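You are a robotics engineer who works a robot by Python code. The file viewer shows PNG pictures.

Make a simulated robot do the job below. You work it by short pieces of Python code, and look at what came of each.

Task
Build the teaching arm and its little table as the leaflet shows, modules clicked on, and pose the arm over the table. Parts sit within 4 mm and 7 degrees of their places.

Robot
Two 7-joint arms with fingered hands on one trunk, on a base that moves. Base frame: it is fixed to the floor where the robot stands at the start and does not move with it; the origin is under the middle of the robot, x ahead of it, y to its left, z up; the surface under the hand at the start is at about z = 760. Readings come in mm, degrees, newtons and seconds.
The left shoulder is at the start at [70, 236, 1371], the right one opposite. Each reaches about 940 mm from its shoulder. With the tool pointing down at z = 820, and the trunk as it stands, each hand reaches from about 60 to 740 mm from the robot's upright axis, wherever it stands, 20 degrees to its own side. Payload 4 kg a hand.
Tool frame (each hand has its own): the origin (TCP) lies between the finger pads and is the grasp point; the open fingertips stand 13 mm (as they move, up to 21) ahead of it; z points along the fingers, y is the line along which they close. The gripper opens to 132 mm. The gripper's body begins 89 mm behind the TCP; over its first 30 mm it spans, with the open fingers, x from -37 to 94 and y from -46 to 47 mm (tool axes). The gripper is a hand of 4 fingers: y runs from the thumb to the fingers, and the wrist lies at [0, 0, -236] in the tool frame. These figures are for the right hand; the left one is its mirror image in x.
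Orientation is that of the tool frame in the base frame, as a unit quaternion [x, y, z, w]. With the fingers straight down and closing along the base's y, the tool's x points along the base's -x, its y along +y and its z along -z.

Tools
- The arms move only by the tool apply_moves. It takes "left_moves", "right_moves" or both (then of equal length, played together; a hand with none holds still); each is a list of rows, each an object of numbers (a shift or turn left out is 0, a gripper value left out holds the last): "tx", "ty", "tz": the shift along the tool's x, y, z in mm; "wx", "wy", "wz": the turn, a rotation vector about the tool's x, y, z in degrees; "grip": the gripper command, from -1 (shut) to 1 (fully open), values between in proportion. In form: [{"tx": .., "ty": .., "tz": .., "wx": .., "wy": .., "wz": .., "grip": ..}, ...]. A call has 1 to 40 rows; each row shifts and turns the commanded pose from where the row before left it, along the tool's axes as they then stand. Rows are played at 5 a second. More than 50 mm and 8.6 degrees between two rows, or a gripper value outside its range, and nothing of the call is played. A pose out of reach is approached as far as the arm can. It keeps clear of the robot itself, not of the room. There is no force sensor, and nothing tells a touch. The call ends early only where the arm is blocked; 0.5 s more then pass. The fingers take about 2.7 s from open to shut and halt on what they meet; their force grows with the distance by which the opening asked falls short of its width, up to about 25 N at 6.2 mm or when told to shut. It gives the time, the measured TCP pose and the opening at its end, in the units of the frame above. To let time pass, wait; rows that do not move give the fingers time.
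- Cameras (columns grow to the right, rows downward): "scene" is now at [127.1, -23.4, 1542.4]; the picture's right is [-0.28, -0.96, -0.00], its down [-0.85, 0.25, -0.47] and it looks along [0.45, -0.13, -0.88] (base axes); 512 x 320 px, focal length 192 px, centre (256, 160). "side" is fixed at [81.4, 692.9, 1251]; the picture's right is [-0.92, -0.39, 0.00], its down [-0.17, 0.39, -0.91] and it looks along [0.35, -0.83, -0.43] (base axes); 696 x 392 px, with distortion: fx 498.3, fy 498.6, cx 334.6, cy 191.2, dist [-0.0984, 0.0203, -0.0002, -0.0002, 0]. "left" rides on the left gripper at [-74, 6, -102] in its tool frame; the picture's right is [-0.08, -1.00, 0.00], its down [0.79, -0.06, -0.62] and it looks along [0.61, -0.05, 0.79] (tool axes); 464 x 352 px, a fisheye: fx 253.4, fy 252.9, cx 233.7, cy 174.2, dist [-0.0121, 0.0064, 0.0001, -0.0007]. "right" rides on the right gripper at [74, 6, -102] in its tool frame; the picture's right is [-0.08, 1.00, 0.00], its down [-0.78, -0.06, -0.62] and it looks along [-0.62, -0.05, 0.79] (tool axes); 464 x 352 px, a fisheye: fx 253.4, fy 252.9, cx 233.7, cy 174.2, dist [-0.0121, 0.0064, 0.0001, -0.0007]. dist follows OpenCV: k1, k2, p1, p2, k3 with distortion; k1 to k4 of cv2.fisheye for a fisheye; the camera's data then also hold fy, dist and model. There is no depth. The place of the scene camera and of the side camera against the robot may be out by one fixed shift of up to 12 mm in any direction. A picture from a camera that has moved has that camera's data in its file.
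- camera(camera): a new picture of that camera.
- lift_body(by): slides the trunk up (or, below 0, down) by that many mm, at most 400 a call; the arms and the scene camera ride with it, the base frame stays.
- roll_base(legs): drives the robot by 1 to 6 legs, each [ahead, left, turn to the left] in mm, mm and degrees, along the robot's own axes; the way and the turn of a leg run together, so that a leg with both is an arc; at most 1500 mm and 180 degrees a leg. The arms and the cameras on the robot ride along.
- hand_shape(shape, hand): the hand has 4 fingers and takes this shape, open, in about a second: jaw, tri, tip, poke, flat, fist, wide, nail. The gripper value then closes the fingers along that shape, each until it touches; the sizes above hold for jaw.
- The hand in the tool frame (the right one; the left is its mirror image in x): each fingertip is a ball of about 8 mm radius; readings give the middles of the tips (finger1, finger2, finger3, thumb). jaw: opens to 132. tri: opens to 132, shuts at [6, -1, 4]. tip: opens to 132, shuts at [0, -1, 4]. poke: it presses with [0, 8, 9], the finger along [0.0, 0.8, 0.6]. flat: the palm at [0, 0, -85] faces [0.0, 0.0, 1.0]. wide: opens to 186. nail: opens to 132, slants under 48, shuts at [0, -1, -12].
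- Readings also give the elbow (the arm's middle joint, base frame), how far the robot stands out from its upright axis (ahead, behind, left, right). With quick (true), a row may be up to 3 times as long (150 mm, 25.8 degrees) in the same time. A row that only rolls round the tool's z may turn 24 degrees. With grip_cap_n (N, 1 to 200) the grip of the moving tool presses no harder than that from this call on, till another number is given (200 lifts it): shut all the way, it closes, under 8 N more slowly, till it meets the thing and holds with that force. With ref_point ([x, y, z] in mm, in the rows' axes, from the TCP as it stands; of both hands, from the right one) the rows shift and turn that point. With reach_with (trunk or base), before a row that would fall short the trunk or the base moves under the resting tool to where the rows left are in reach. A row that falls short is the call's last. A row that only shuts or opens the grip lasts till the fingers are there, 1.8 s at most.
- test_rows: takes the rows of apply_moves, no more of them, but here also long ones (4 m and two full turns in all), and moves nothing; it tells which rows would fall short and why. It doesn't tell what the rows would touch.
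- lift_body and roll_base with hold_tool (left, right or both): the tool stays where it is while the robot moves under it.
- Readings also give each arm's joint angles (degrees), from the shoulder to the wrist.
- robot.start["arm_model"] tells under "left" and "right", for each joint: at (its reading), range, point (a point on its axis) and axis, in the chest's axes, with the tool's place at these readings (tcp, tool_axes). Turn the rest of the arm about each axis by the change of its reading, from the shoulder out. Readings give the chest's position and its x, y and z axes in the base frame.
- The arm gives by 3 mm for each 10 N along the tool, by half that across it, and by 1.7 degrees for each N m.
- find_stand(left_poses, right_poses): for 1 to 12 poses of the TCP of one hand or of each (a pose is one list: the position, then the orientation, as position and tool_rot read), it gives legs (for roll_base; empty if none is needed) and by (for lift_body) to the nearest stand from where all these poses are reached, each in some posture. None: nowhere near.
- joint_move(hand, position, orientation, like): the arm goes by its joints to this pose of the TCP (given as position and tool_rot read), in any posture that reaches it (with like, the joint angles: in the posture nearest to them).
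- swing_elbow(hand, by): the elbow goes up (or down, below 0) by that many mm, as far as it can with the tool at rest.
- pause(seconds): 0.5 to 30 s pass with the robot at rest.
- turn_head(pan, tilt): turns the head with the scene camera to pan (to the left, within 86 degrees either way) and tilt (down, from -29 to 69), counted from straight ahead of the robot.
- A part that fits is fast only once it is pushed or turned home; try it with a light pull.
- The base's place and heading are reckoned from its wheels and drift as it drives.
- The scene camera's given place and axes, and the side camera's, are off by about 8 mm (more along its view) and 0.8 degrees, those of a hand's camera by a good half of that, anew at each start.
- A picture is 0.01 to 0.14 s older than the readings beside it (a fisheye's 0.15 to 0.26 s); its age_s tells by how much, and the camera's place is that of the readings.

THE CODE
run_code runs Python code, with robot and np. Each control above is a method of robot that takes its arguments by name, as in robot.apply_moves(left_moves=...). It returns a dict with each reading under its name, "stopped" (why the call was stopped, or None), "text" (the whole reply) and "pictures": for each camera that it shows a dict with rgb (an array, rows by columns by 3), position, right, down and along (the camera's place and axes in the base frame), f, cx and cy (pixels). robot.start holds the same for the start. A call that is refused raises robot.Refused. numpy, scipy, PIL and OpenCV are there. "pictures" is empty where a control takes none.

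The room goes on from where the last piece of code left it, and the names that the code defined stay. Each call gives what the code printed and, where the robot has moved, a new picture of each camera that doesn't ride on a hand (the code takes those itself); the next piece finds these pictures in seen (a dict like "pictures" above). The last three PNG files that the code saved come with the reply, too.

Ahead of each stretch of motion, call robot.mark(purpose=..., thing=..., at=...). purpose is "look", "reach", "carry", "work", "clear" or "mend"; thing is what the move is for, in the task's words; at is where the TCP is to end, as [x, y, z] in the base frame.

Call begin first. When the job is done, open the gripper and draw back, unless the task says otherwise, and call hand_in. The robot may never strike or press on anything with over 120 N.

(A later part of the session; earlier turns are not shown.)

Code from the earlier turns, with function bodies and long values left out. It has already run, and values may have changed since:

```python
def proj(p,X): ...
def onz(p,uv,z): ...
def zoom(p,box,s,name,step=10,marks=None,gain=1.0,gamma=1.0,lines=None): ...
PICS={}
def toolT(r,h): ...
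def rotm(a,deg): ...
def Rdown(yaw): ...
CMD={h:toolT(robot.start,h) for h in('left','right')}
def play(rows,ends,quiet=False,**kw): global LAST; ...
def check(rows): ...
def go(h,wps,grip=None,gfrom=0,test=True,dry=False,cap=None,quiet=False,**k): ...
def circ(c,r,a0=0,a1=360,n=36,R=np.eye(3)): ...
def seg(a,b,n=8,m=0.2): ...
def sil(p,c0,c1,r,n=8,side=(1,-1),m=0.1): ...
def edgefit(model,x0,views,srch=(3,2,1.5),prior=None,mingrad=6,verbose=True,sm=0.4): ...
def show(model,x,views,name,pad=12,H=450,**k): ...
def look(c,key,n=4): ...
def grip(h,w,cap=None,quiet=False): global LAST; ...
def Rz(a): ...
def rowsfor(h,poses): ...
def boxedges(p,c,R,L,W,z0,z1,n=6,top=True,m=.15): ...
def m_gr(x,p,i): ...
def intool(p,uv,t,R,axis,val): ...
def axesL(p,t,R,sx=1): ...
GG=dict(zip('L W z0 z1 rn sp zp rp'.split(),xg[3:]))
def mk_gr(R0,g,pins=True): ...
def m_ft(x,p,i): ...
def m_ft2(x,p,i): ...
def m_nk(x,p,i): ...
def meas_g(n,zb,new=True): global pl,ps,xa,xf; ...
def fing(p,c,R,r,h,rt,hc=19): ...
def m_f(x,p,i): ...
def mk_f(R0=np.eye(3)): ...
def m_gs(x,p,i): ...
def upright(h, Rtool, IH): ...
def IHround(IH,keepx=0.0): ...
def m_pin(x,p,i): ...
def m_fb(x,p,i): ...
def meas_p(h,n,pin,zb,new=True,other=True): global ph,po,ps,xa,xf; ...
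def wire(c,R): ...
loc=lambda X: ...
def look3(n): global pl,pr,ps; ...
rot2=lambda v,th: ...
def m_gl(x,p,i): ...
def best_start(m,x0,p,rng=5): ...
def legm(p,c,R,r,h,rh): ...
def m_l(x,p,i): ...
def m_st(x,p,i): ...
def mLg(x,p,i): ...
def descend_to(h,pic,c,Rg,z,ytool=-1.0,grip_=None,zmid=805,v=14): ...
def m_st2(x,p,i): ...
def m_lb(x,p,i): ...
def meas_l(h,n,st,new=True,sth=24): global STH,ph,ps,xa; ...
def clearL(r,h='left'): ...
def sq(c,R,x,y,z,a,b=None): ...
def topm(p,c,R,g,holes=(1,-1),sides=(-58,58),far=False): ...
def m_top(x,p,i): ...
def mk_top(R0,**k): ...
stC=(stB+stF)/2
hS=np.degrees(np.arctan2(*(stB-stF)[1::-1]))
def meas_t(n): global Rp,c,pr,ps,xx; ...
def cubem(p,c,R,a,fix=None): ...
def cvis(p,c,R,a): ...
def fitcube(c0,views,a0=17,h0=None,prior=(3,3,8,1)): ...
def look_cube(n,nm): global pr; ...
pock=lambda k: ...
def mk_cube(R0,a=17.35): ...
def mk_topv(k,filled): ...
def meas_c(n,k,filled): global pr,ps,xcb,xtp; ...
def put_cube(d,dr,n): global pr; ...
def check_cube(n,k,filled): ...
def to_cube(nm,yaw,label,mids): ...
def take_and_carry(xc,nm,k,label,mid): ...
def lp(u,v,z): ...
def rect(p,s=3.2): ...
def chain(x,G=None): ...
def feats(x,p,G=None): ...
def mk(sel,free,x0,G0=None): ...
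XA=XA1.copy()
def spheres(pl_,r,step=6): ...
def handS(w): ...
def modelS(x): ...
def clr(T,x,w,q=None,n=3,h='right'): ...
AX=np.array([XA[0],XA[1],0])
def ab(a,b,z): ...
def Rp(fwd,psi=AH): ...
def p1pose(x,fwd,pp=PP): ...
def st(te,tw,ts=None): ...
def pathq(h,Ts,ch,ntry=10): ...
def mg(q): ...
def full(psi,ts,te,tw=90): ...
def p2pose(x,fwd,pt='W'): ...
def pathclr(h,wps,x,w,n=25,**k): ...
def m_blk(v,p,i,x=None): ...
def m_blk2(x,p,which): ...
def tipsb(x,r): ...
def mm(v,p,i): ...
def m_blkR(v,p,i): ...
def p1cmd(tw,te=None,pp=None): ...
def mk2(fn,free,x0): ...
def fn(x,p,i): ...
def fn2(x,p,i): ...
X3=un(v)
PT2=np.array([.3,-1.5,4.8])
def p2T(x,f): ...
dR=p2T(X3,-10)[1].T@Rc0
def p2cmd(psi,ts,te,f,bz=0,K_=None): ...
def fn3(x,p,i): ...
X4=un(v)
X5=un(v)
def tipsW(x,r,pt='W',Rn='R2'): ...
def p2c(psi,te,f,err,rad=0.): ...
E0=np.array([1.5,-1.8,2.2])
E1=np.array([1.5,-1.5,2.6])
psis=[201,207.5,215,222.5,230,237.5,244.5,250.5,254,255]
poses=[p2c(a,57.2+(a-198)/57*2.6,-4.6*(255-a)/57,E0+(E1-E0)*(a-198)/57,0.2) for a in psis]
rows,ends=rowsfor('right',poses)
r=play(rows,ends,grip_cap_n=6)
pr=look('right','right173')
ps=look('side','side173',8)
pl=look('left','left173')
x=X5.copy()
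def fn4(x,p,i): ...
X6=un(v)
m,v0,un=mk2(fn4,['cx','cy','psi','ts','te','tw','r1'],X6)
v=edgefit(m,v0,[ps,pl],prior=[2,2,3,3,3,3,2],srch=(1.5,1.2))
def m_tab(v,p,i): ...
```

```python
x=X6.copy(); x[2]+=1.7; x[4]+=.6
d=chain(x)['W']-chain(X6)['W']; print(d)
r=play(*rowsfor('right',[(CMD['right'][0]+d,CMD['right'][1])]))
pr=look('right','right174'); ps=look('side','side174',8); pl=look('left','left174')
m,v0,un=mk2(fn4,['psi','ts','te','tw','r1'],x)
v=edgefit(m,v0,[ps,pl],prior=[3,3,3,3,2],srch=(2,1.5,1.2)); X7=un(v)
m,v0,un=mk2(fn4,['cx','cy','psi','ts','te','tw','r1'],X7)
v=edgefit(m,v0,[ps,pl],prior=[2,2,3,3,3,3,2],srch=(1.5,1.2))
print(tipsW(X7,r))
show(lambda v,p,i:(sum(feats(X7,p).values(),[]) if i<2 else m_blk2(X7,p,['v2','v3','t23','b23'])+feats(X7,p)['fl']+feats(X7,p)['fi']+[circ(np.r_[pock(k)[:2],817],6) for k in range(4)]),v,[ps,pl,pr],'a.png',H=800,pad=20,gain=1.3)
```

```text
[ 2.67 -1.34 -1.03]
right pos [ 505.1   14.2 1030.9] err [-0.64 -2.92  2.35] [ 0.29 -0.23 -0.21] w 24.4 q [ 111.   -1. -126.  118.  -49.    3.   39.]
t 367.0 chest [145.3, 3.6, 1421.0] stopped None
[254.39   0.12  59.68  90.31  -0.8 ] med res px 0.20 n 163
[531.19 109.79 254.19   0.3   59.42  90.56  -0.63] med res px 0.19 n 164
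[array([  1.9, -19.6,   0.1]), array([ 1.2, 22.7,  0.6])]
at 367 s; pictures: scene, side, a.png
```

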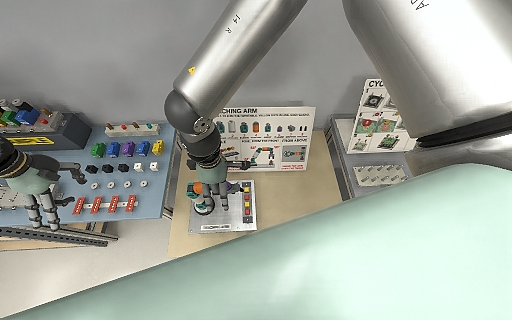

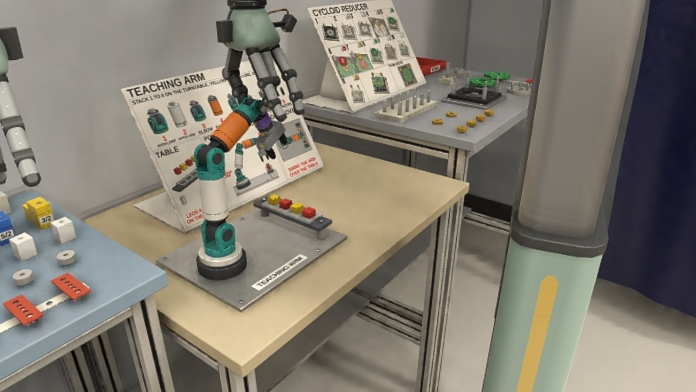

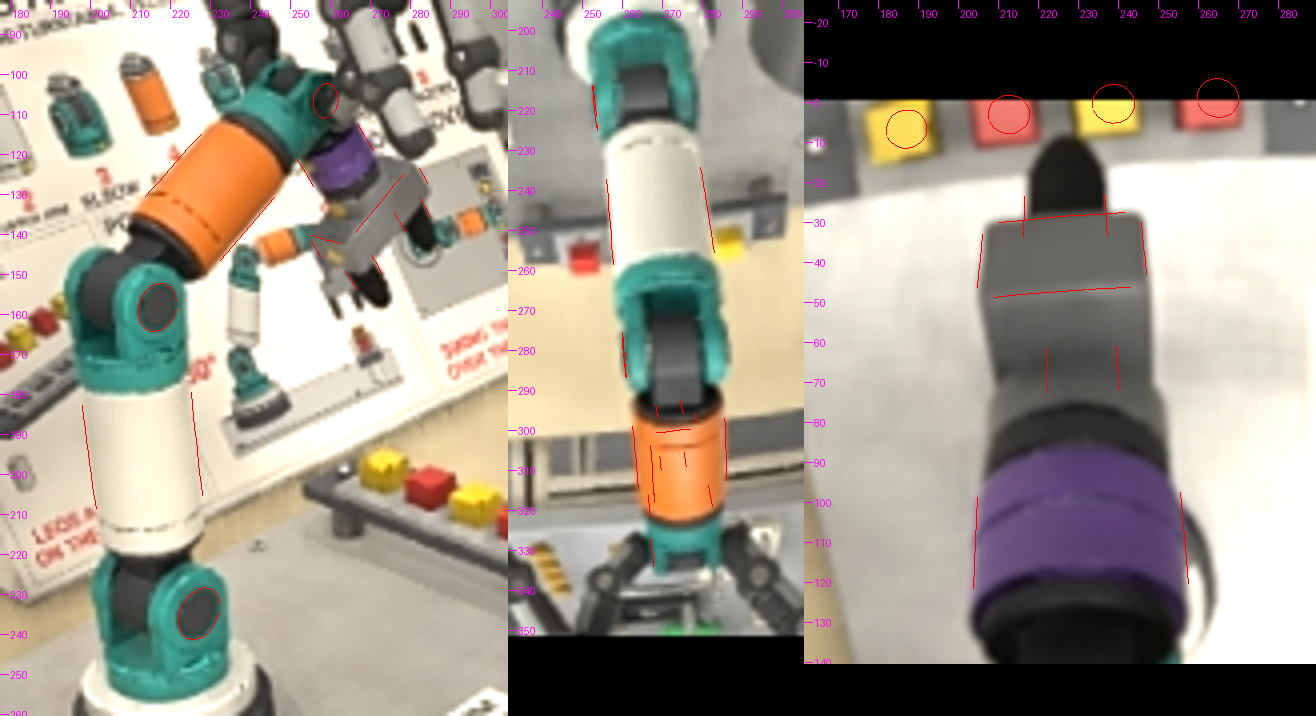

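```python
def p3T(x,f,psi=None):
    R=Rp(f,x[2] if psi is None else psi); return chain(x)['E']-R@PT2,R@dR
T3=p3T(X7,-8); wps=[(T3[0]+[.3,.5,.3]-np.array([.3,-2.2,3.]),T3[1])]
for o in pathclr('right',wps,X7,64,7): print(o)
print(clr(T3,X7,64,None,8))
robot.mark(purpose='reach',thing='elbow hinge of the teaching arm, to bend the shoulder',at=[float(v) for v in T3[0].round()])
r=grip('right',64)
r=go('right',wps,v=26)
pr=look('right','right175'); ps=look('side','side175',8); pl=look('left','left175')
print(r['right_fingertips']); print(tipsW(X7,r,'E','R1'))
show(lambda v,p,i:(sum(feats(X7,p).values(),[]) if i<2 else feats(X7,p)['fo']+[circ(chain(X7)['E']+s*19.7*chain(X7)['R1'][:,1],17,0,360,24,chain(X7)['R1']@rotm([1,0,0],90)) for s in(1,-1)]),v,[ps,pl,pr],'a.png',H=800,pad=30,gain=1.3)
```

```text
(np.float64(0.0), array([ 506.,   17., 1029.]), [(14.6, 'finger', 'fore'), (15.8, 'thumb', 'fore')])
(np.float64(0.17), array([ 510.,   33., 1019.]), [(13.4, 'finger', 'fore'), (13.7, 'thumb', 'fore')])
(np.float64(0.33), array([ 514.,   49., 1010.]), [(13.2, 'thumb', 'fore'), (13.9, 'finger', 'fore')])
(np.float64(0.5), array([ 518.,   65., 1000.]), [(12.7, 'thumb', 'fore'), (14.4, 'finger', 'fore')])
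(np.float64(0.67), array([522.,  81., 991.]), [(12.3, 'thumb', 'fore'), (14.9, 'finger', 'fore')])
(np.float64(0.83), array([526.,  97., 981.]), [(12.6, 'thumb', 'upper'), (14.4, 'thumb', 'fore')])
(np.float64(1.0), array([530., 113., 972.]), [(9.4, 'thumb', 'upper'), (13.9, 'finger', 'upper')])
[(10.0, 'thumb', 'upper'), (13.0, 'finger', 'upper'), (22.0, 'thumb', 'fore'), (24.8, 'finger', 'fore'), (40.8, 'cam', 'fore'), (51.0, 'spare', 'fore'), (52.9, 'palm', 'fore'), (60.7, 'spare', 'upper')]
right pos [ 505.2   13.8 1031.1] err [-0.54 -3.32  2.55] [ 0.2  -0.3  -0.21] w 63.7 q [ 111.   -1. -126.  118.  -49.    3.   39.]
t 368.9 chest [145.3, 3.3, 1421.0] stopped None
[[23.4, 101.6, -11.6], [0.9, 40.0, 5.1], [-23.4, 102.5, -11.3], [0.4, -39.9, 3.3]]
right pos [529.3 111.5 975.9] err [-0.36 -1.95  3.93] [ 0.44 -0.21 -0.19] w 63.6 q [  94.  -18. -120.   84.  -65.   10.   29.]
t 370.6 chest [144.3, 4.0, 1423.1] stopped None
[[23.4, 101.6, -11.6], [0.9, 40.0, 5.1], [-23.4, 102.5, -11.3], [0.4, -39.9, 3.3]]
[array([ -0.3, -42. ,   1. ]), array([-0.5, 37.9,  2.8])]
at 371 s; pictures: scene, side, a.png
```

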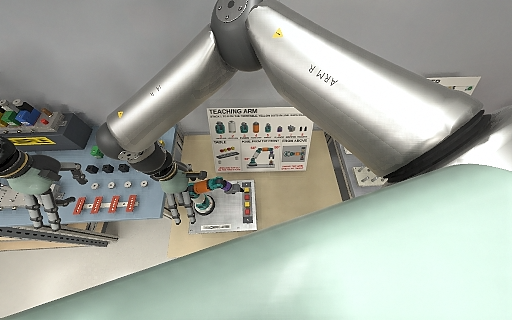

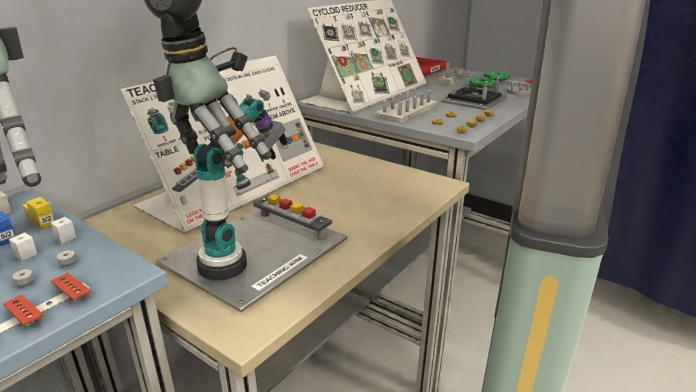

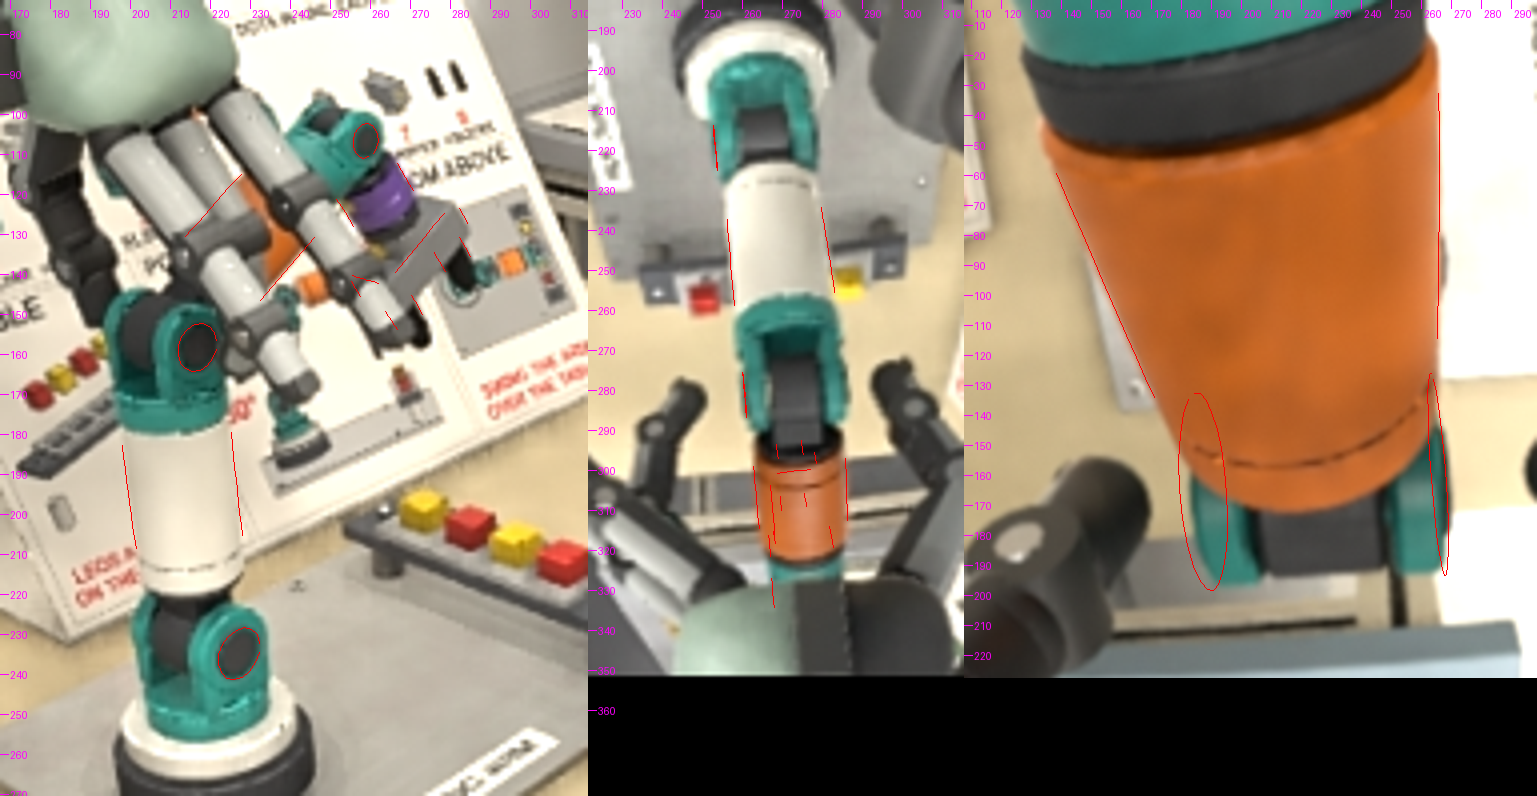

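```python
robot.mark(purpose='work',thing='bend the shoulder of the teaching arm to 30 degrees, over the table',at=[514,46,957])
r=grip('right',0,cap=20); print(tipsW(X7,r,'E','R1'))
K3=CMD['right'][0]-p3T(X7,-8)[0]; print(K3)
def p3c(ts,bias,psi=None):
    x=X7.copy(); x[3]=ts; x[2]=X7[2] if psi is None else psi; T=p3T(x,-8+ts/30*10); return (T[0]+K3-chain(x)['R1'][:,2]*bias,T[1])
if 32<r['right_gripper_width']<44:
    r=play(*rowsfor('right',[p3c(.8,1.2),p3c(3,1.8),p3c(6,2.)]))
    pr=look('right','right176'); ps=look('side','side176',8); pl=look('left','left176')
    x=X7.copy(); x[3]=5
    def fn5(x,p,i):
        F=feats(x,p); return F['ds']+F['up']+F['dw'] if i==0 else F['up']+F['fo']
    m,v0,un=mk2(fn5,['psi','ts','te'],x)
    v=edgefit(m,v0,[ps,pl],prior=[1,5,1],srch=(2.5,1.5,1.2)); X8=un(v); print(tipsW(X8,r,'E','R1'),r['right_fingertips'])
    show(lambda v,p,i:(sum(feats(X8,p).values(),[]) if i<2 else feats(X8,p)['fo']+[circ(chain(X8)['E']+s*19.7*chain(X8)['R1'][:,1],17,0,360,24,chain(X8)['R1']@rotm([1,0,0],90)) for s in(1,-1)]),v,[ps,pl,pr],'a.png',H=800,pad=30,gain=1.3)
```

```text
right pos [529.4 111.5 975.5] err [-0.26 -1.95  3.53] [ 0.42 -0.37 -0.18] w 33.2 q [  94.  -18. -120.   84.  -65.   10.   29.]
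t 372.3 chest [144.4, 4.1, 1423.0] stopped None
[[23.7, 98.2, -7.6], [-0.5, 22.6, 4.7], [-22.7, 97.7, -8.7], [0.1, -27.0, 3.3]]
[array([ -1.6, -24.5,   0.7]), array([-0.9, 25.1,  2.4])]
[ 0.   2.7 -2.7]
right pos [528.  100.6 975.9] err [1.98 0.19 6.61] [ 0.86 -0.47 -0.1 ] w 33.2 q [  94.  -15. -120.   90.  -63.    6.   30.]
t 373.4 chest [145.1, 3.8, 1422.7] stopped None
[254.38   3.86  60.05] med res px 0.19 n 86
[array([  0.3, -22.9,   1.5]), array([ 0.9, 26.6,  3.1])] [[22.2, 81.2, 2.2], [-0.5, 22.6, 4.7], [-23.2, 77.4, 2.2], [0.1, -27.0, 3.3]]
at 373 s; pictures: scene, side, a.png
```

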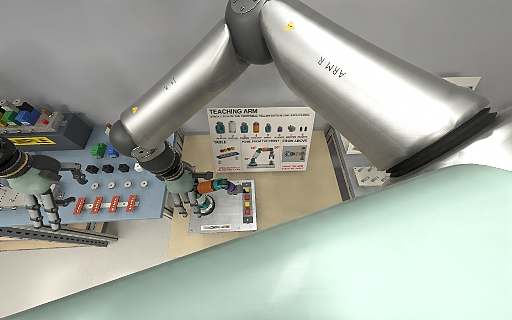

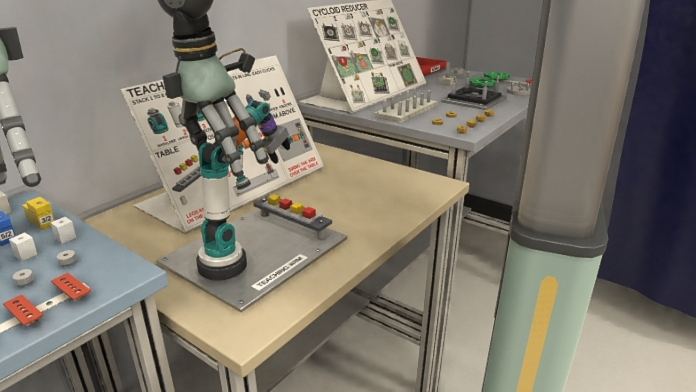

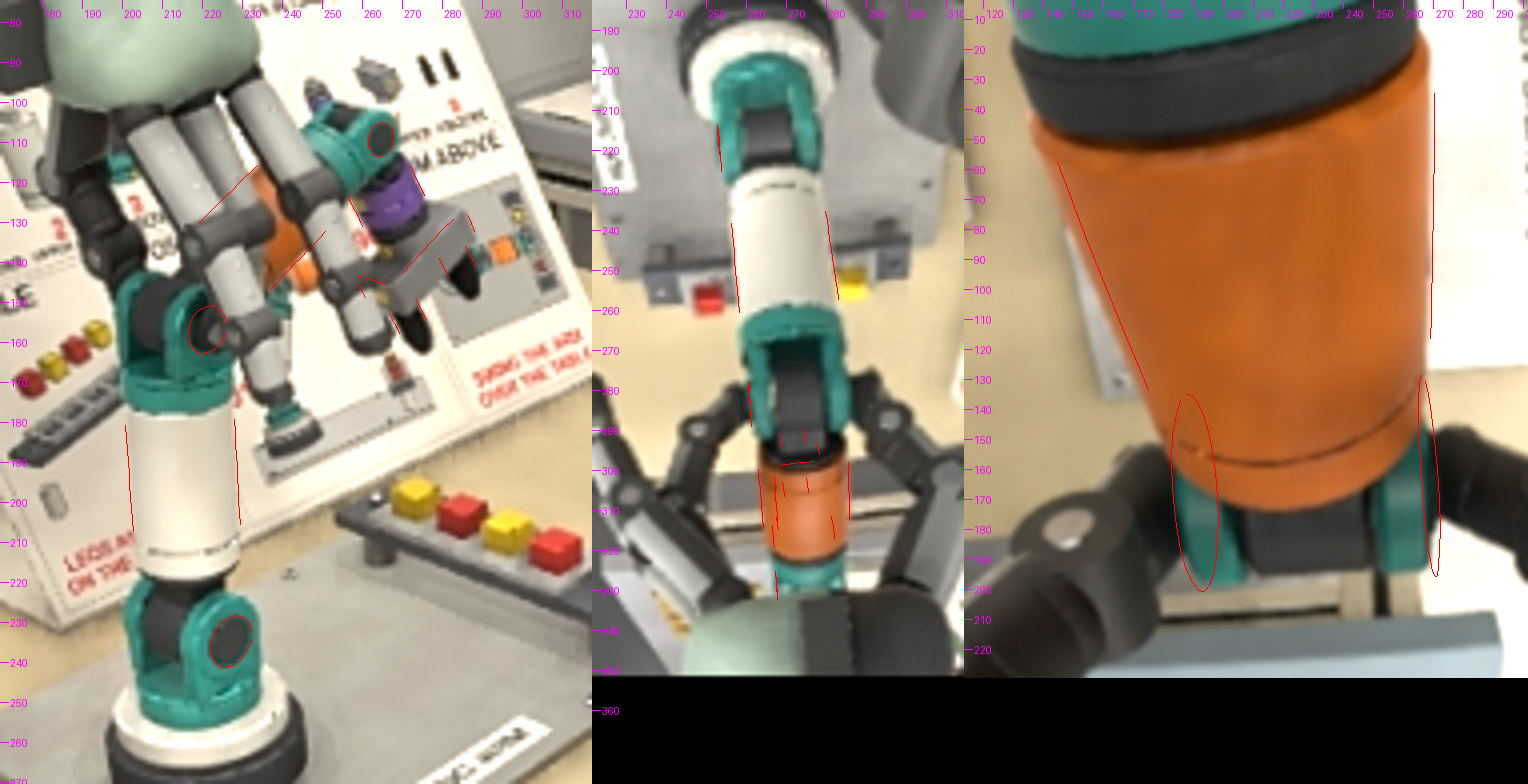

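```python
rows,ends=rowsfor('right',[p3c(a,1.3) for a in(8,12,16,20,24,27.5,30,30.8)]); print(check(rows))
r=play(rows,ends)
pr=look('right','right177'); ps=look('side','side177',8); pl=look('left','left177')
x=X7.copy(); x[3]=29.2
show(lambda v,p,i:(sum(feats(x,p).values(),[])),v,[ps,pl],'a.png',H=900,pad=30,gain=1.3)
zoom(pr,(60,0,400,260),4,'b.png',gain=1.2)
```

```text
every row is in reach
right pos [512.8  47.2 957.8] err [ 1.38 -0.97  5.54] [ 0.84 -0.57 -0.19] w 33.8 q [  93.   -1. -122.  106.  -55.   -8.   30.]
t 375.2 chest [145.6, 1.7, 1422.8] stopped None
at 375 s; pictures: scene, side, a.png, b.png
```

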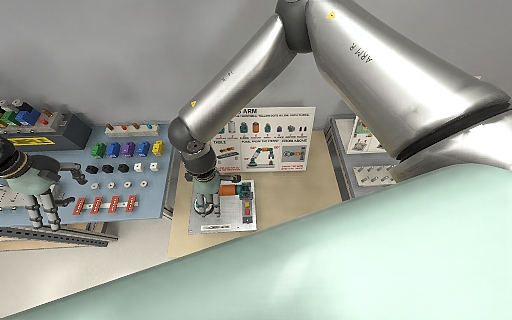

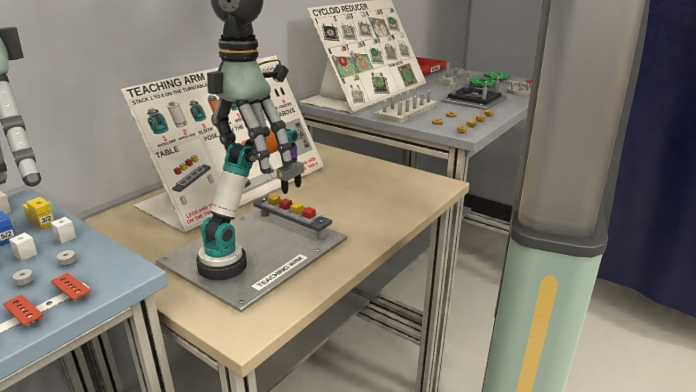

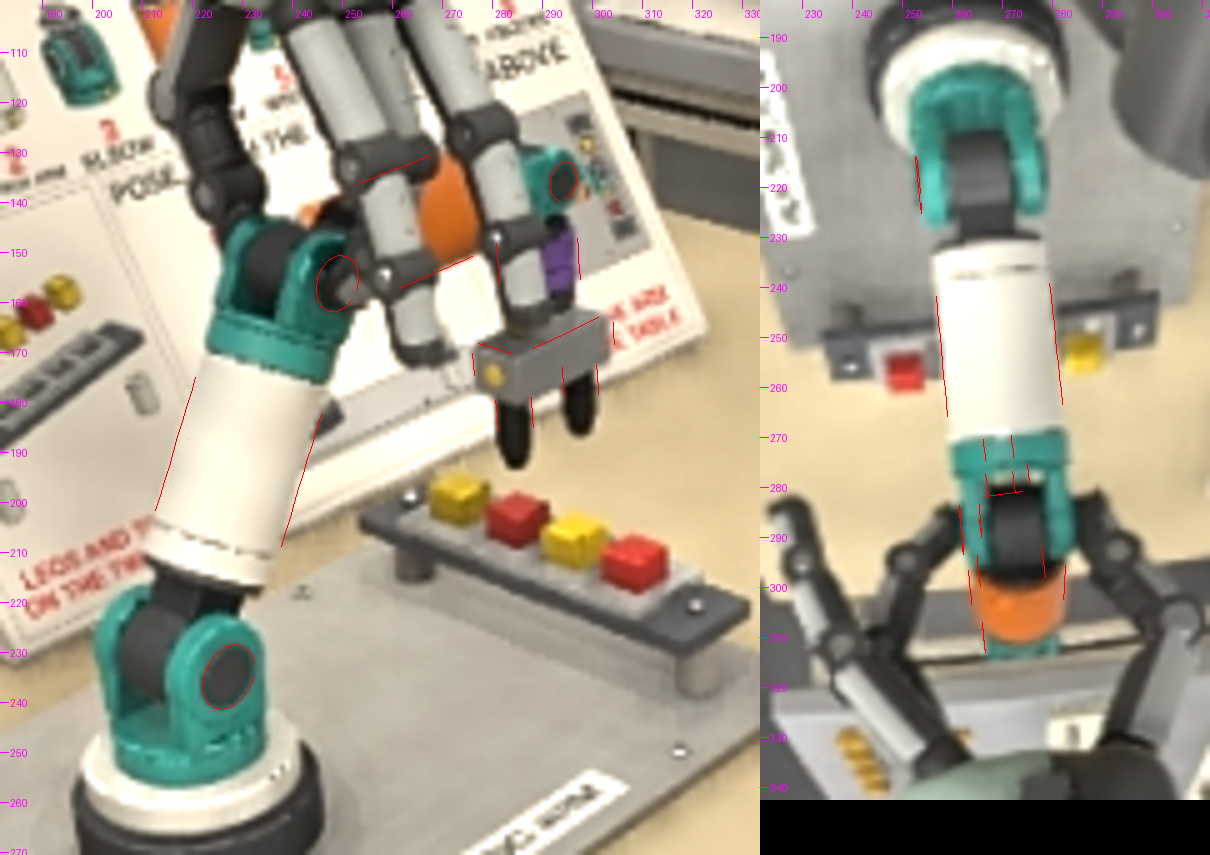

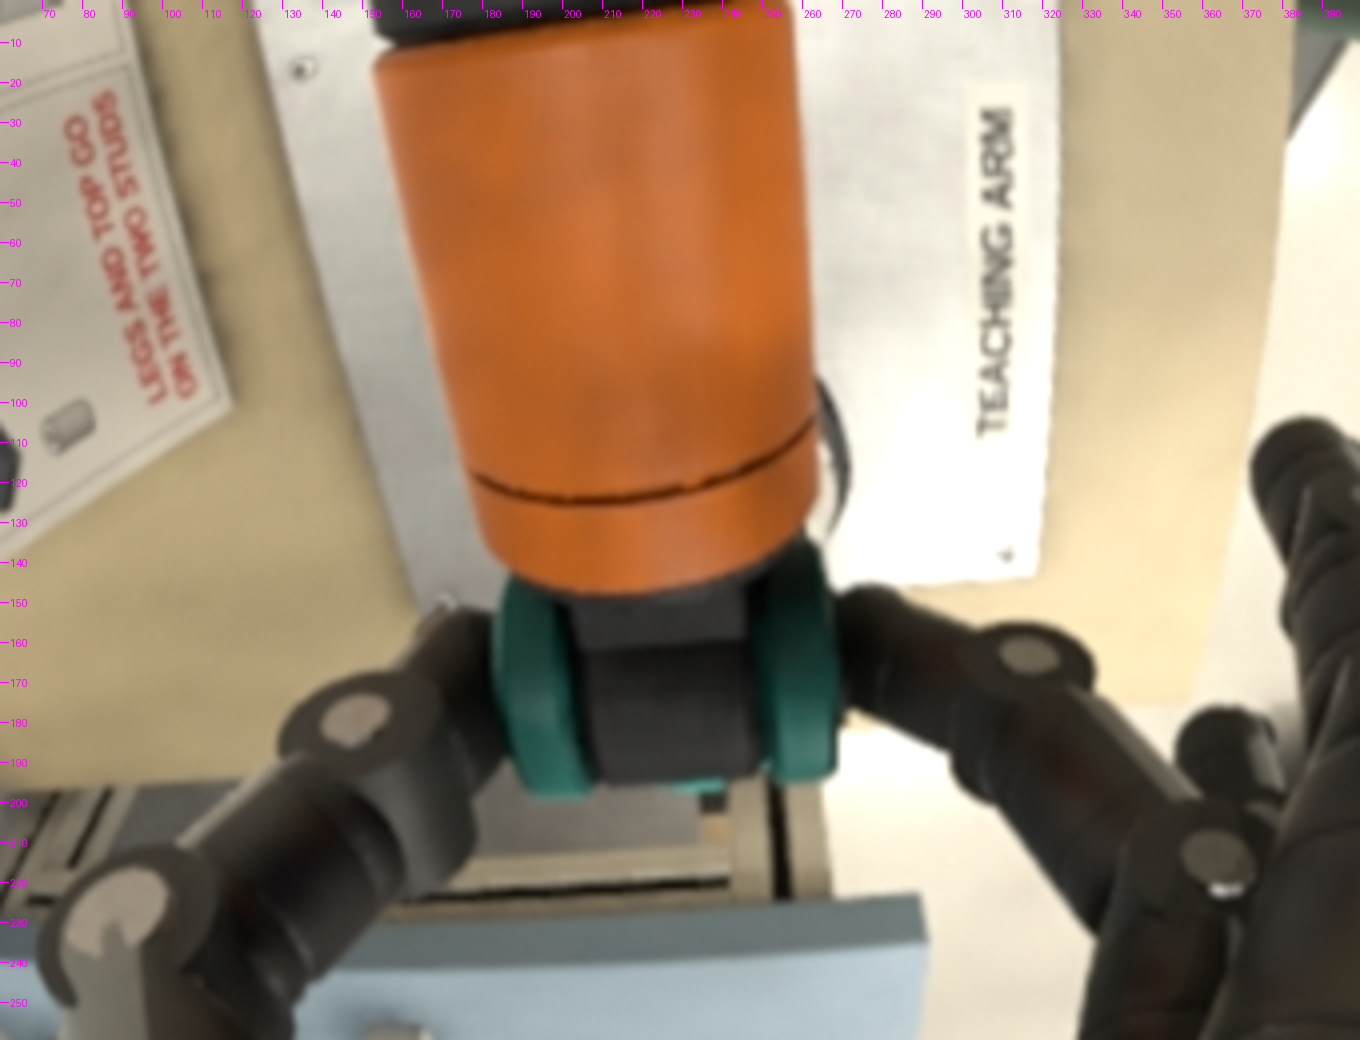

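```python
def fn6(x,p,i):
    F=feats(x,p)
    if i==0: return F['ds']+F['up']+F['dw']+F['fi']+m_blk2(x,p,['v0','v1','v2','v3','t01','t30'][:0])+boxedges(p,chain(x)['G'],chain(x)['R5'],GG['L'],GG['W'],GG['z0'],GG['z1'],top=True)
    if i==1: return F['up']
    return F['fo']
def rep(x):
    c=chain(x); tip=c['G']+c['R5'][:,2]*58; U=np.array([np.cos(np.radians(hS)),np.sin(np.radians(hS)),0]); Vv=np.cross([0,0,1],U)
    print('angles',x[2:].round(2),'W-stC along,across',((c['W']-stC)@U).round(1),((c['W']-stC)@Vv).round(1),'tip',((tip-stC)@U).round(1),((tip-stC)@Vv).round(1),tip[2].round(1))
for free,pri in((['psi','ts'],[5,5]),(['psi','ts','te','tw','r1'],[5,5,1,1,1])):
    m,v0,un=mk2(fn6,free,x); v=edgefit(m,v0,[ps,pl],prior=pri,srch=(2,1.5,1.2)); X9=un(v); rep(X9)
m,v0,un=mk2(fn6,['psi','cx'],X9); v=edgefit(lambda v,p,i:m(v,p,2),v0,[pr],prior=[5,5],srch=(4,2,1.5))
print(tipsW(X9,r,'E','R1'))
show(lambda v,p,i:fn6(X9,p,i),v,[ps,pl,pr],'a.png',H=900,pad=30,gain=1.3)
```

```text
[254.86  29.85] med res px 0.20 n 112
angles [254.86  29.85  59.68  90.31  -0.8    0.11] W-stC along,across -0.5 -1.3 tip -2.0 -1.6 846.6
[254.55  29.25  60.36  90.23  -0.93] med res px 0.18 n 111
angles [254.55  29.25  60.36  90.23  -0.93   0.11] W-stC along,across -1.5 -0.1 tip -3.2 -0.4 847.1
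[254.95 530.81] med res px 0.11 n 19
[array([ -0.6, -23.4,  -0.4]), array([-0.4, 26.2,  1.6])]
at 375 s; pictures: none, as the robot has not moved
```

```python
r=play(*rowsfor('right',[p3c(31.4,1.3),p3c(31.4,1.3)]),quiet=True)
r=play(*rowsfor('right',[p3c(30.4,0.2)]),grip_cap_n=6)
pr=look('right','right178'); ps=look('side','side178',8); pl=look('left','left178')
for free,pri in((['psi','ts'],[5,5]),(['psi','ts','te','tw','r1'],[5,5,1,1,1])):
    m,v0,un=mk2(fn6,free,x); v=edgefit(m,v0,[ps,pl],prior=pri,srch=(2,1.5,1.2)); X9=un(v); rep(X9)
m,v0,un=mk2(fn6,['psi','cx'],X9); v=edgefit(lambda v,p,i:m(v,p,2),v0,[pr],prior=[5,5],srch=(4,2,1.5))
print(tipsW(X9,r,'E','R1'))
im=show(lambda v,p,i:fn6(X9,p,i),v,[ps,pl,pr],'b.png',H=900,pad=30,gain=1.3)
```

```text
right pos [512.6  46.9 957.9] err [ 1.11 -1.5   4.23] [ 0.83 -0.42 -0.34] w 33.8 q [  93.   -1. -122.  106.  -56.   -8.   30.]
t 376.4 chest [144.0, 2.2, 1422.6] stopped None
[254.85  30.25] med res px 0.21 n 112
angles [254.85  30.25  59.68  90.31  -0.8    0.11] W-stC along,across -0.6 -2.1 tip -2.1 -1.6 845.3
[254.37  29.34  60.63  90.24  -0.96] med res px 0.21 n 112
angles [254.37  29.34  60.63  90.24  -0.96   0.11] W-stC along,across -2.1 -0.3 tip -3.8 0.2 846.3
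[254.69 531.45] med res px 0.13 n 19
[array([ -0.5, -23.3,  -0. ]), array([-0.4, 27.6,  2.3])]
at 376 s; pictures: scene, side
```

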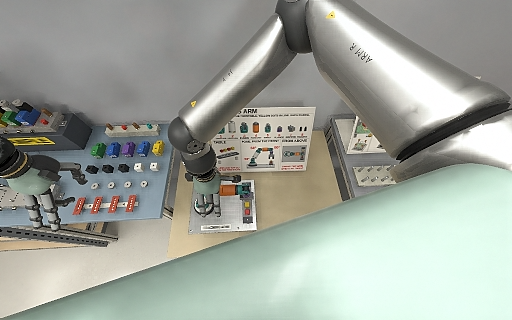

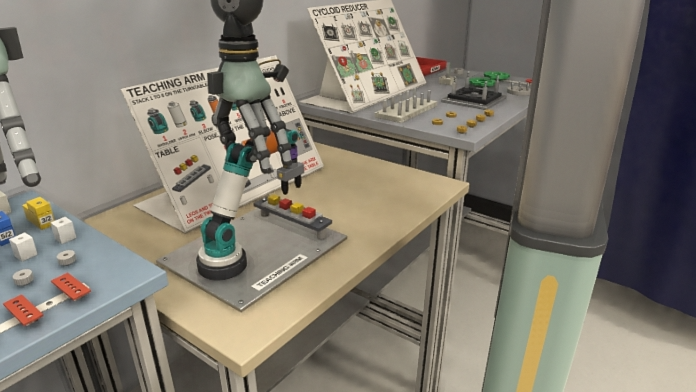

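```python
def m_pl(v,p,i):
    h,o1,o2,o3=v; F=Rz(h)[:,0]; Lf=Rz(h)[:,1]; O=np.array([XA[0],XA[1],767.5])
    return [seg(O+Lf*o1+F*-50,O+Lf*o1+F*115,16,.05),seg(O+Lf*o2+F*-50,O+Lf*o2+F*115,16,.05),seg(O+F*o3+Lf*-85,O+F*o3+Lf*-55,5,.05)]
for uv in((124,5),(162,150),(324,10),(318,142)): 
    X=onz(pr,uv,767.5); d=np.array(X).ravel()-AX; print((d@Rz(255)[:,0]).round(1),(d@Rz(255)[:,1]).round(1))
d1=np.array(onz(pr,(124,5),767.5)).ravel()-AX; d2=np.array(onz(pr,(318,142),767.5)).ravel()-AX
v=edgefit(m_pl,[255,d1@Rz(255)[:,1],d2@Rz(255)[:,1],d2@Rz(255)[:,0]],[pr],srch=(4,2,1.5),mingrad=3)
im=show(m_pl,v,[pr],'a.png',H=900,pad=10)
def m_fo(v,p,i):
    x=X9.copy(); x[2]=v[0]; x[:2]+=Rz(255)[:2,1]*v[1]; c=chain(x); return sil(p,c['E']+c['R2'][:,2]*26,c['E']+c['R2'][:,2]*76,v[2],16,m=.02)
v2=edgefit(m_fo,[255,0,18.9],[pr],srch=(3,2,1.5))
def m_lf(v,p,i):
    return [circ(np.r_[stC[:2]+Rz(hS)[:2,0]*(s*75+v[0])+Rz(hS)[:2,1]*v[1],801],3) for s in(1,-1)]
im=zoom(pl,(220,185,320,320),7,'b.png',lines=[proj(pl,a) for a,b in m_lf([0,0],pl,0)+fn6(X9,pl,1)+[circ(np.r_[pock(k)[:2],817],6) for k in (0,3)]])
```

```text
155.0 108.3
-47.7 110.8
122.4 -107.8
-56.6 -109.0
[ 255.24  109.07 -108.64  -60.52] med res px 0.10 n 37
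[254.54   0.83  18.92] med res px 0.15 n 30
at 376 s; pictures: a.png, b.png
```

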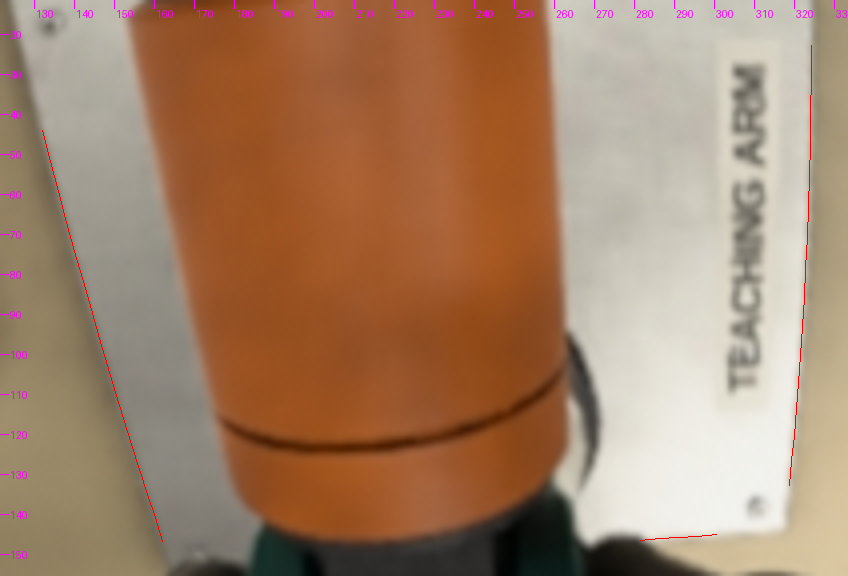

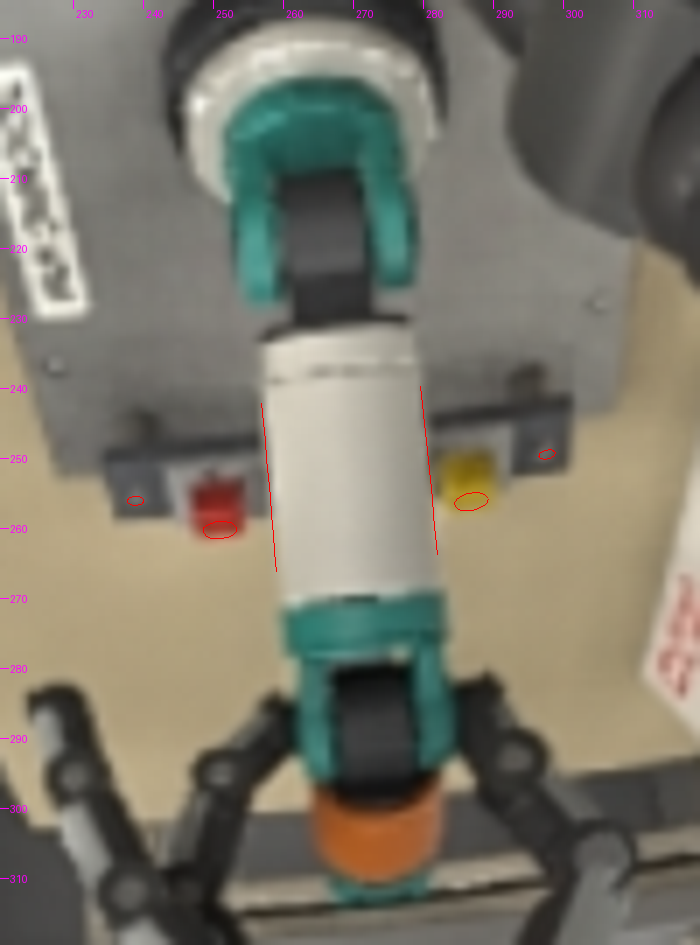

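```python
r=play(*rowsfor('right',[p3c(30.4,0.2,X7[2]+.8)]))
pr=look('right','right179'); ps=look('side','side179',8); pl=look('left','left179')
vp=edgefit(m_pl,v,[pr],srch=(3,2,1.5),mingrad=3); v2=edgefit(m_fo,[255,0,18.9],[pr],srch=(3,2,1.5))
for free,pri in((['psi','ts'],[5,5]),(['psi','ts','te','tw','r1'],[5,5,1,1,1])):
    m,v0,un=mk2(fn6,free,X9); vv=edgefit(m,v0,[ps,pl],prior=pri,srch=(2,1.5,1.2)); rep(un(vv))
```

```text
right pos [512.7  46.6 958. ] err [ 0.32 -1.54  4.33] [ 0.74 -0.5  -0.16] w 33.7 q [  93.   -1. -122.  106.  -55.   -8.   30.]
t 377.1 chest [143.9, 2.2, 1422.7] stopped None
[ 255.32  109.11 -108.51  -60.13] med res px 0.10 n 36
[254.65   0.48  18.87] med res px 0.11 n 32
[254.4   29.42] med res px 0.20 n 110
angles [254.4   29.42  60.63  90.24  -0.96   0.11] W-stC along,across -2.0 -0.4 tip -3.7 0.1 846.0
[254.56  29.51  60.65  90.12  -1.13] med res px 0.21 n 110
angles [254.56  29.51  60.65  90.12  -1.13   0.11] W-stC along,across -1.5 -0.6 tip -3.6 -0.1 845.7
at 377 s; pictures: scene, side
```

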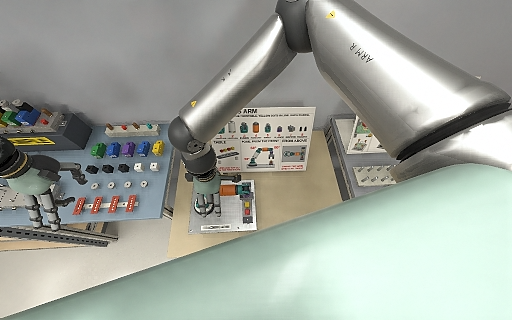

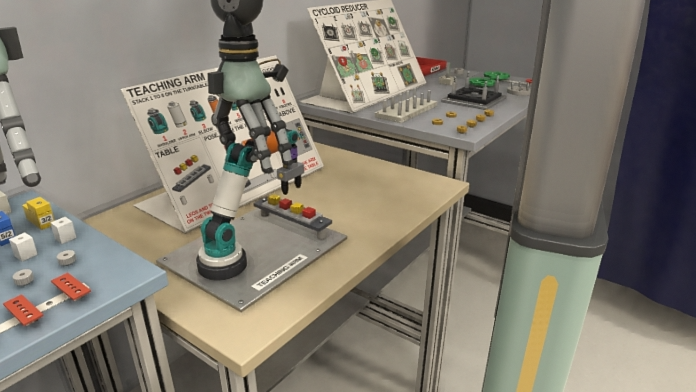

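```python
r=play(*rowsfor('right',[p3c(30.4,0.2,X7[2]+1.8)]))
pr=look('right','right180'); ps=look('side','side180',8); pl=look('left','left180')
vp=edgefit(m_pl,v,[pr],srch=(3,2,1.5),mingrad=3); v2=edgefit(m_fo,[255,0,18.9],[pr],srch=(4,2,1.5))
for free,pri in((['psi','ts'],[5,5]),(['psi','ts','te','tw','r1'],[5,5,1,1,1])):
    m,v0,un=mk2(fn6,free,X9); vv=edgefit(m,v0,[ps,pl],prior=pri,srch=(2,1.5,1.2)); rep(un(vv))
X10=un(vv)
```

```text
right pos [513.6  46.1 956.6] err [ 0.09 -1.72  2.93] [ 0.69 -0.26 -0.42] w 34.9 q [  93.   -1. -122.  106.  -55.   -7.   28.]
t 377.8 chest [143.6, 2.1, 1422.6] stopped None
[ 255.23  109.13 -107.76  -60.46] med res px 0.10 n 35
[254.73   0.87  18.68] med res px 0.19 n 32
[254.64  29.45] med res px 0.23 n 111
angles [254.64  29.45  60.63  90.24  -0.96   0.11] W-stC along,across -1.2 -0.5 tip -3.0 0.1 845.9
[255.01  29.56  60.59  90.19  -1.63] med res px 0.19 n 109
angles [255.01  29.56  60.59  90.19  -1.63   0.11] W-stC along,across -0.1 -0.7 tip -3.1 -0.1 845.7
at 378 s; pictures: scene, side
```

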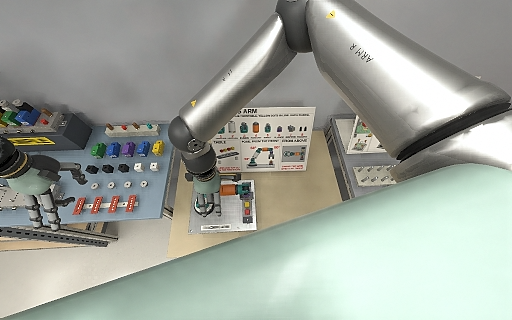

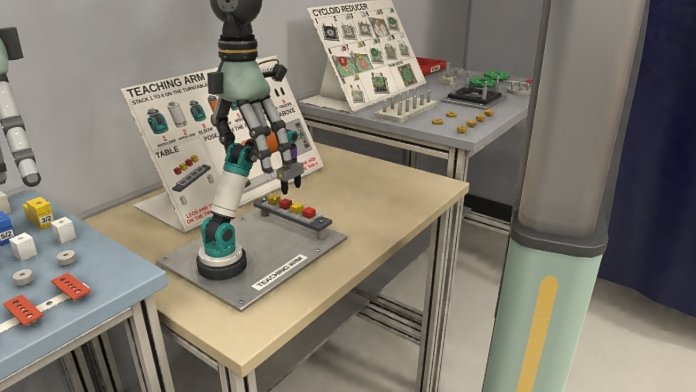

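```python
p,R=CMD['right']; end=np.array([430,-200,1090.])
wps=[(p+[0,0,115],R),(end,Rdown(62))]
for o in pathclr('right',wps,X10,64,9): print(o)
robot.mark(purpose='clear',thing='teaching arm, posed over the table',at=[float(a) for a in end])
r=grip('right',64)
r=go('right',wps,grip=90,gfrom=.45,v=32)
pr=look('right','right181'); ps=look('side','side181',10); pl=look('left','left181'); pc=look('scene','scene181')
im=zoom(ps,(150,100,360,320),5,'a.png',step=0)
im=zoom(pr,(100,60,380,352),4,'b.png',step=0)
im=zoom(pl,(200,160,340,340),6,'c.png',step=0)
```

```text
(np.float64(0.0), array([514.,  48., 954.]), [(10.8, 'thumb', 'upper'), (12.5, 'finger', 'upper')])
(np.float64(0.12), array([514.,  48., 999.]), [(28.9, 'thumb', 'upper'), (29.3, 'finger', 'upper')])
(np.float64(0.25), array([ 513.,   46., 1044.]), [(66.8, 'finger', 'upper'), (66.8, 'thumb', 'upper')])
(np.float64(0.38), array([ 502.,   15., 1071.]), [(93.3, 'thumb', 'fore'), (94.5, 'finger', 'fore')])
(np.float64(0.5), array([ 488.,  -28., 1075.]), [(96.2, 'thumb', 'fore'), (99.3, 'finger', 'fore')])
(np.float64(0.62), array([ 473.,  -71., 1079.]), [(101.9, 'thumb', 'fore'), (105.5, 'finger', 'fore')])
(np.float64(0.75), array([ 459., -114., 1083.]), [(117.9, 'thumb', 'fore'), (119.2, 'finger', 'fore')])
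(np.float64(0.88), array([ 444., -157., 1086.]), [(143.1, 'finger', 'fore'), (145.9, 'thumb', 'fore')])
(np.float64(1.0), array([ 430., -200., 1090.]), [(173.8, 'finger', 'fore'), (181.0, 'thumb', 'fore')])
right pos [514.   45.1 957.4] err [ 0.49 -2.72  3.73] [ 0.6  -0.33 -0.26] w 63.1 q [  93.   -1. -123.  106.  -55.   -7.   28.]
t 379.3 chest [143.7, 2.1, 1422.6] stopped None
[[22.8, 102.4, -12.5], [0.3, 39.3, 5.2], [-22.2, 101.6, -11.6], [-0.2, -40.6, 4.7]]
Traceback (most recent call last):
  File "code246", line 6, in <module>
    r=go('right',wps,grip=90,gfrom=.45,v=32)
  File "code17", line 74, in go
    if 'every row is in reach' not in s: raise RuntimeError(s)
                                         ^^^^^^^^^^^^^^^^^^^^^
RuntimeError: right hand would fall short: row 11, 12, 13 (row 11: joint 4 at its end (1 is at the shoulder); short by 26.0 mm and 1.0 degrees; the last pose is in reach with the trunk moved by -300.0 mm; with reach_with the robot looks for a place from which the rows are in reach)
at 379 s; pictures: scene, side
```

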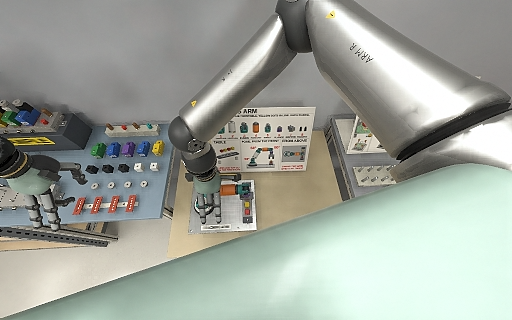

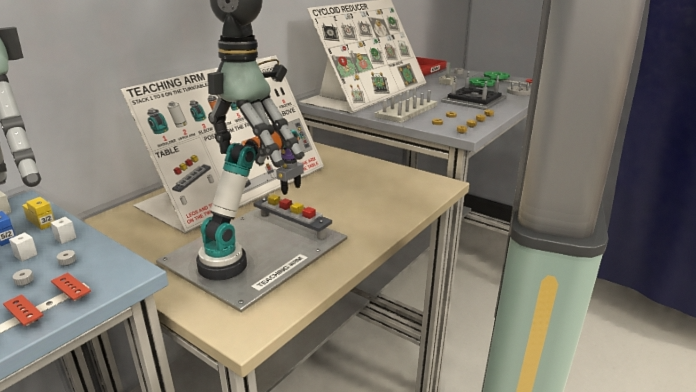

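```python
p,R=CMD['right']; end=np.array([505,-230,1075.])
wps=[(p+[0,0,115],R),(end,Rdown(82))]
print(min(o[2][0][0] for o in pathclr('right',wps,X10,64,12)[1:]))
robot.mark(purpose='clear',thing='teaching arm, posed over the table',at=[float(a) for a in end])
r=go('right',wps,grip=90,gfrom=.45,v=32)
pr=look('right','right181'); ps=look('side','side181',10); pl=look('left','left181'); pc=look('scene','scene181')
im=zoom(ps,(150,100,360,320),5,'a.png',step=0)
im=zoom(pr,(100,60,380,352),4,'b.png',step=0)
im=zoom(pl,(200,160,340,340),6,'c.png',step=0)
```

```text
21.4
right pos [ 502.7 -233.2 1076. ] err [-2.3 -3.2  1. ] [ 0.71 -0.29 -0.03] w 87.6 q [ 114.   51. -127.  137.  -66.   -3.   -1.]
t 382.5 chest [143.9, 1.9, 1421.3] stopped None
at 383 s; pictures: scene, side, a.png, b.png, c.png
```

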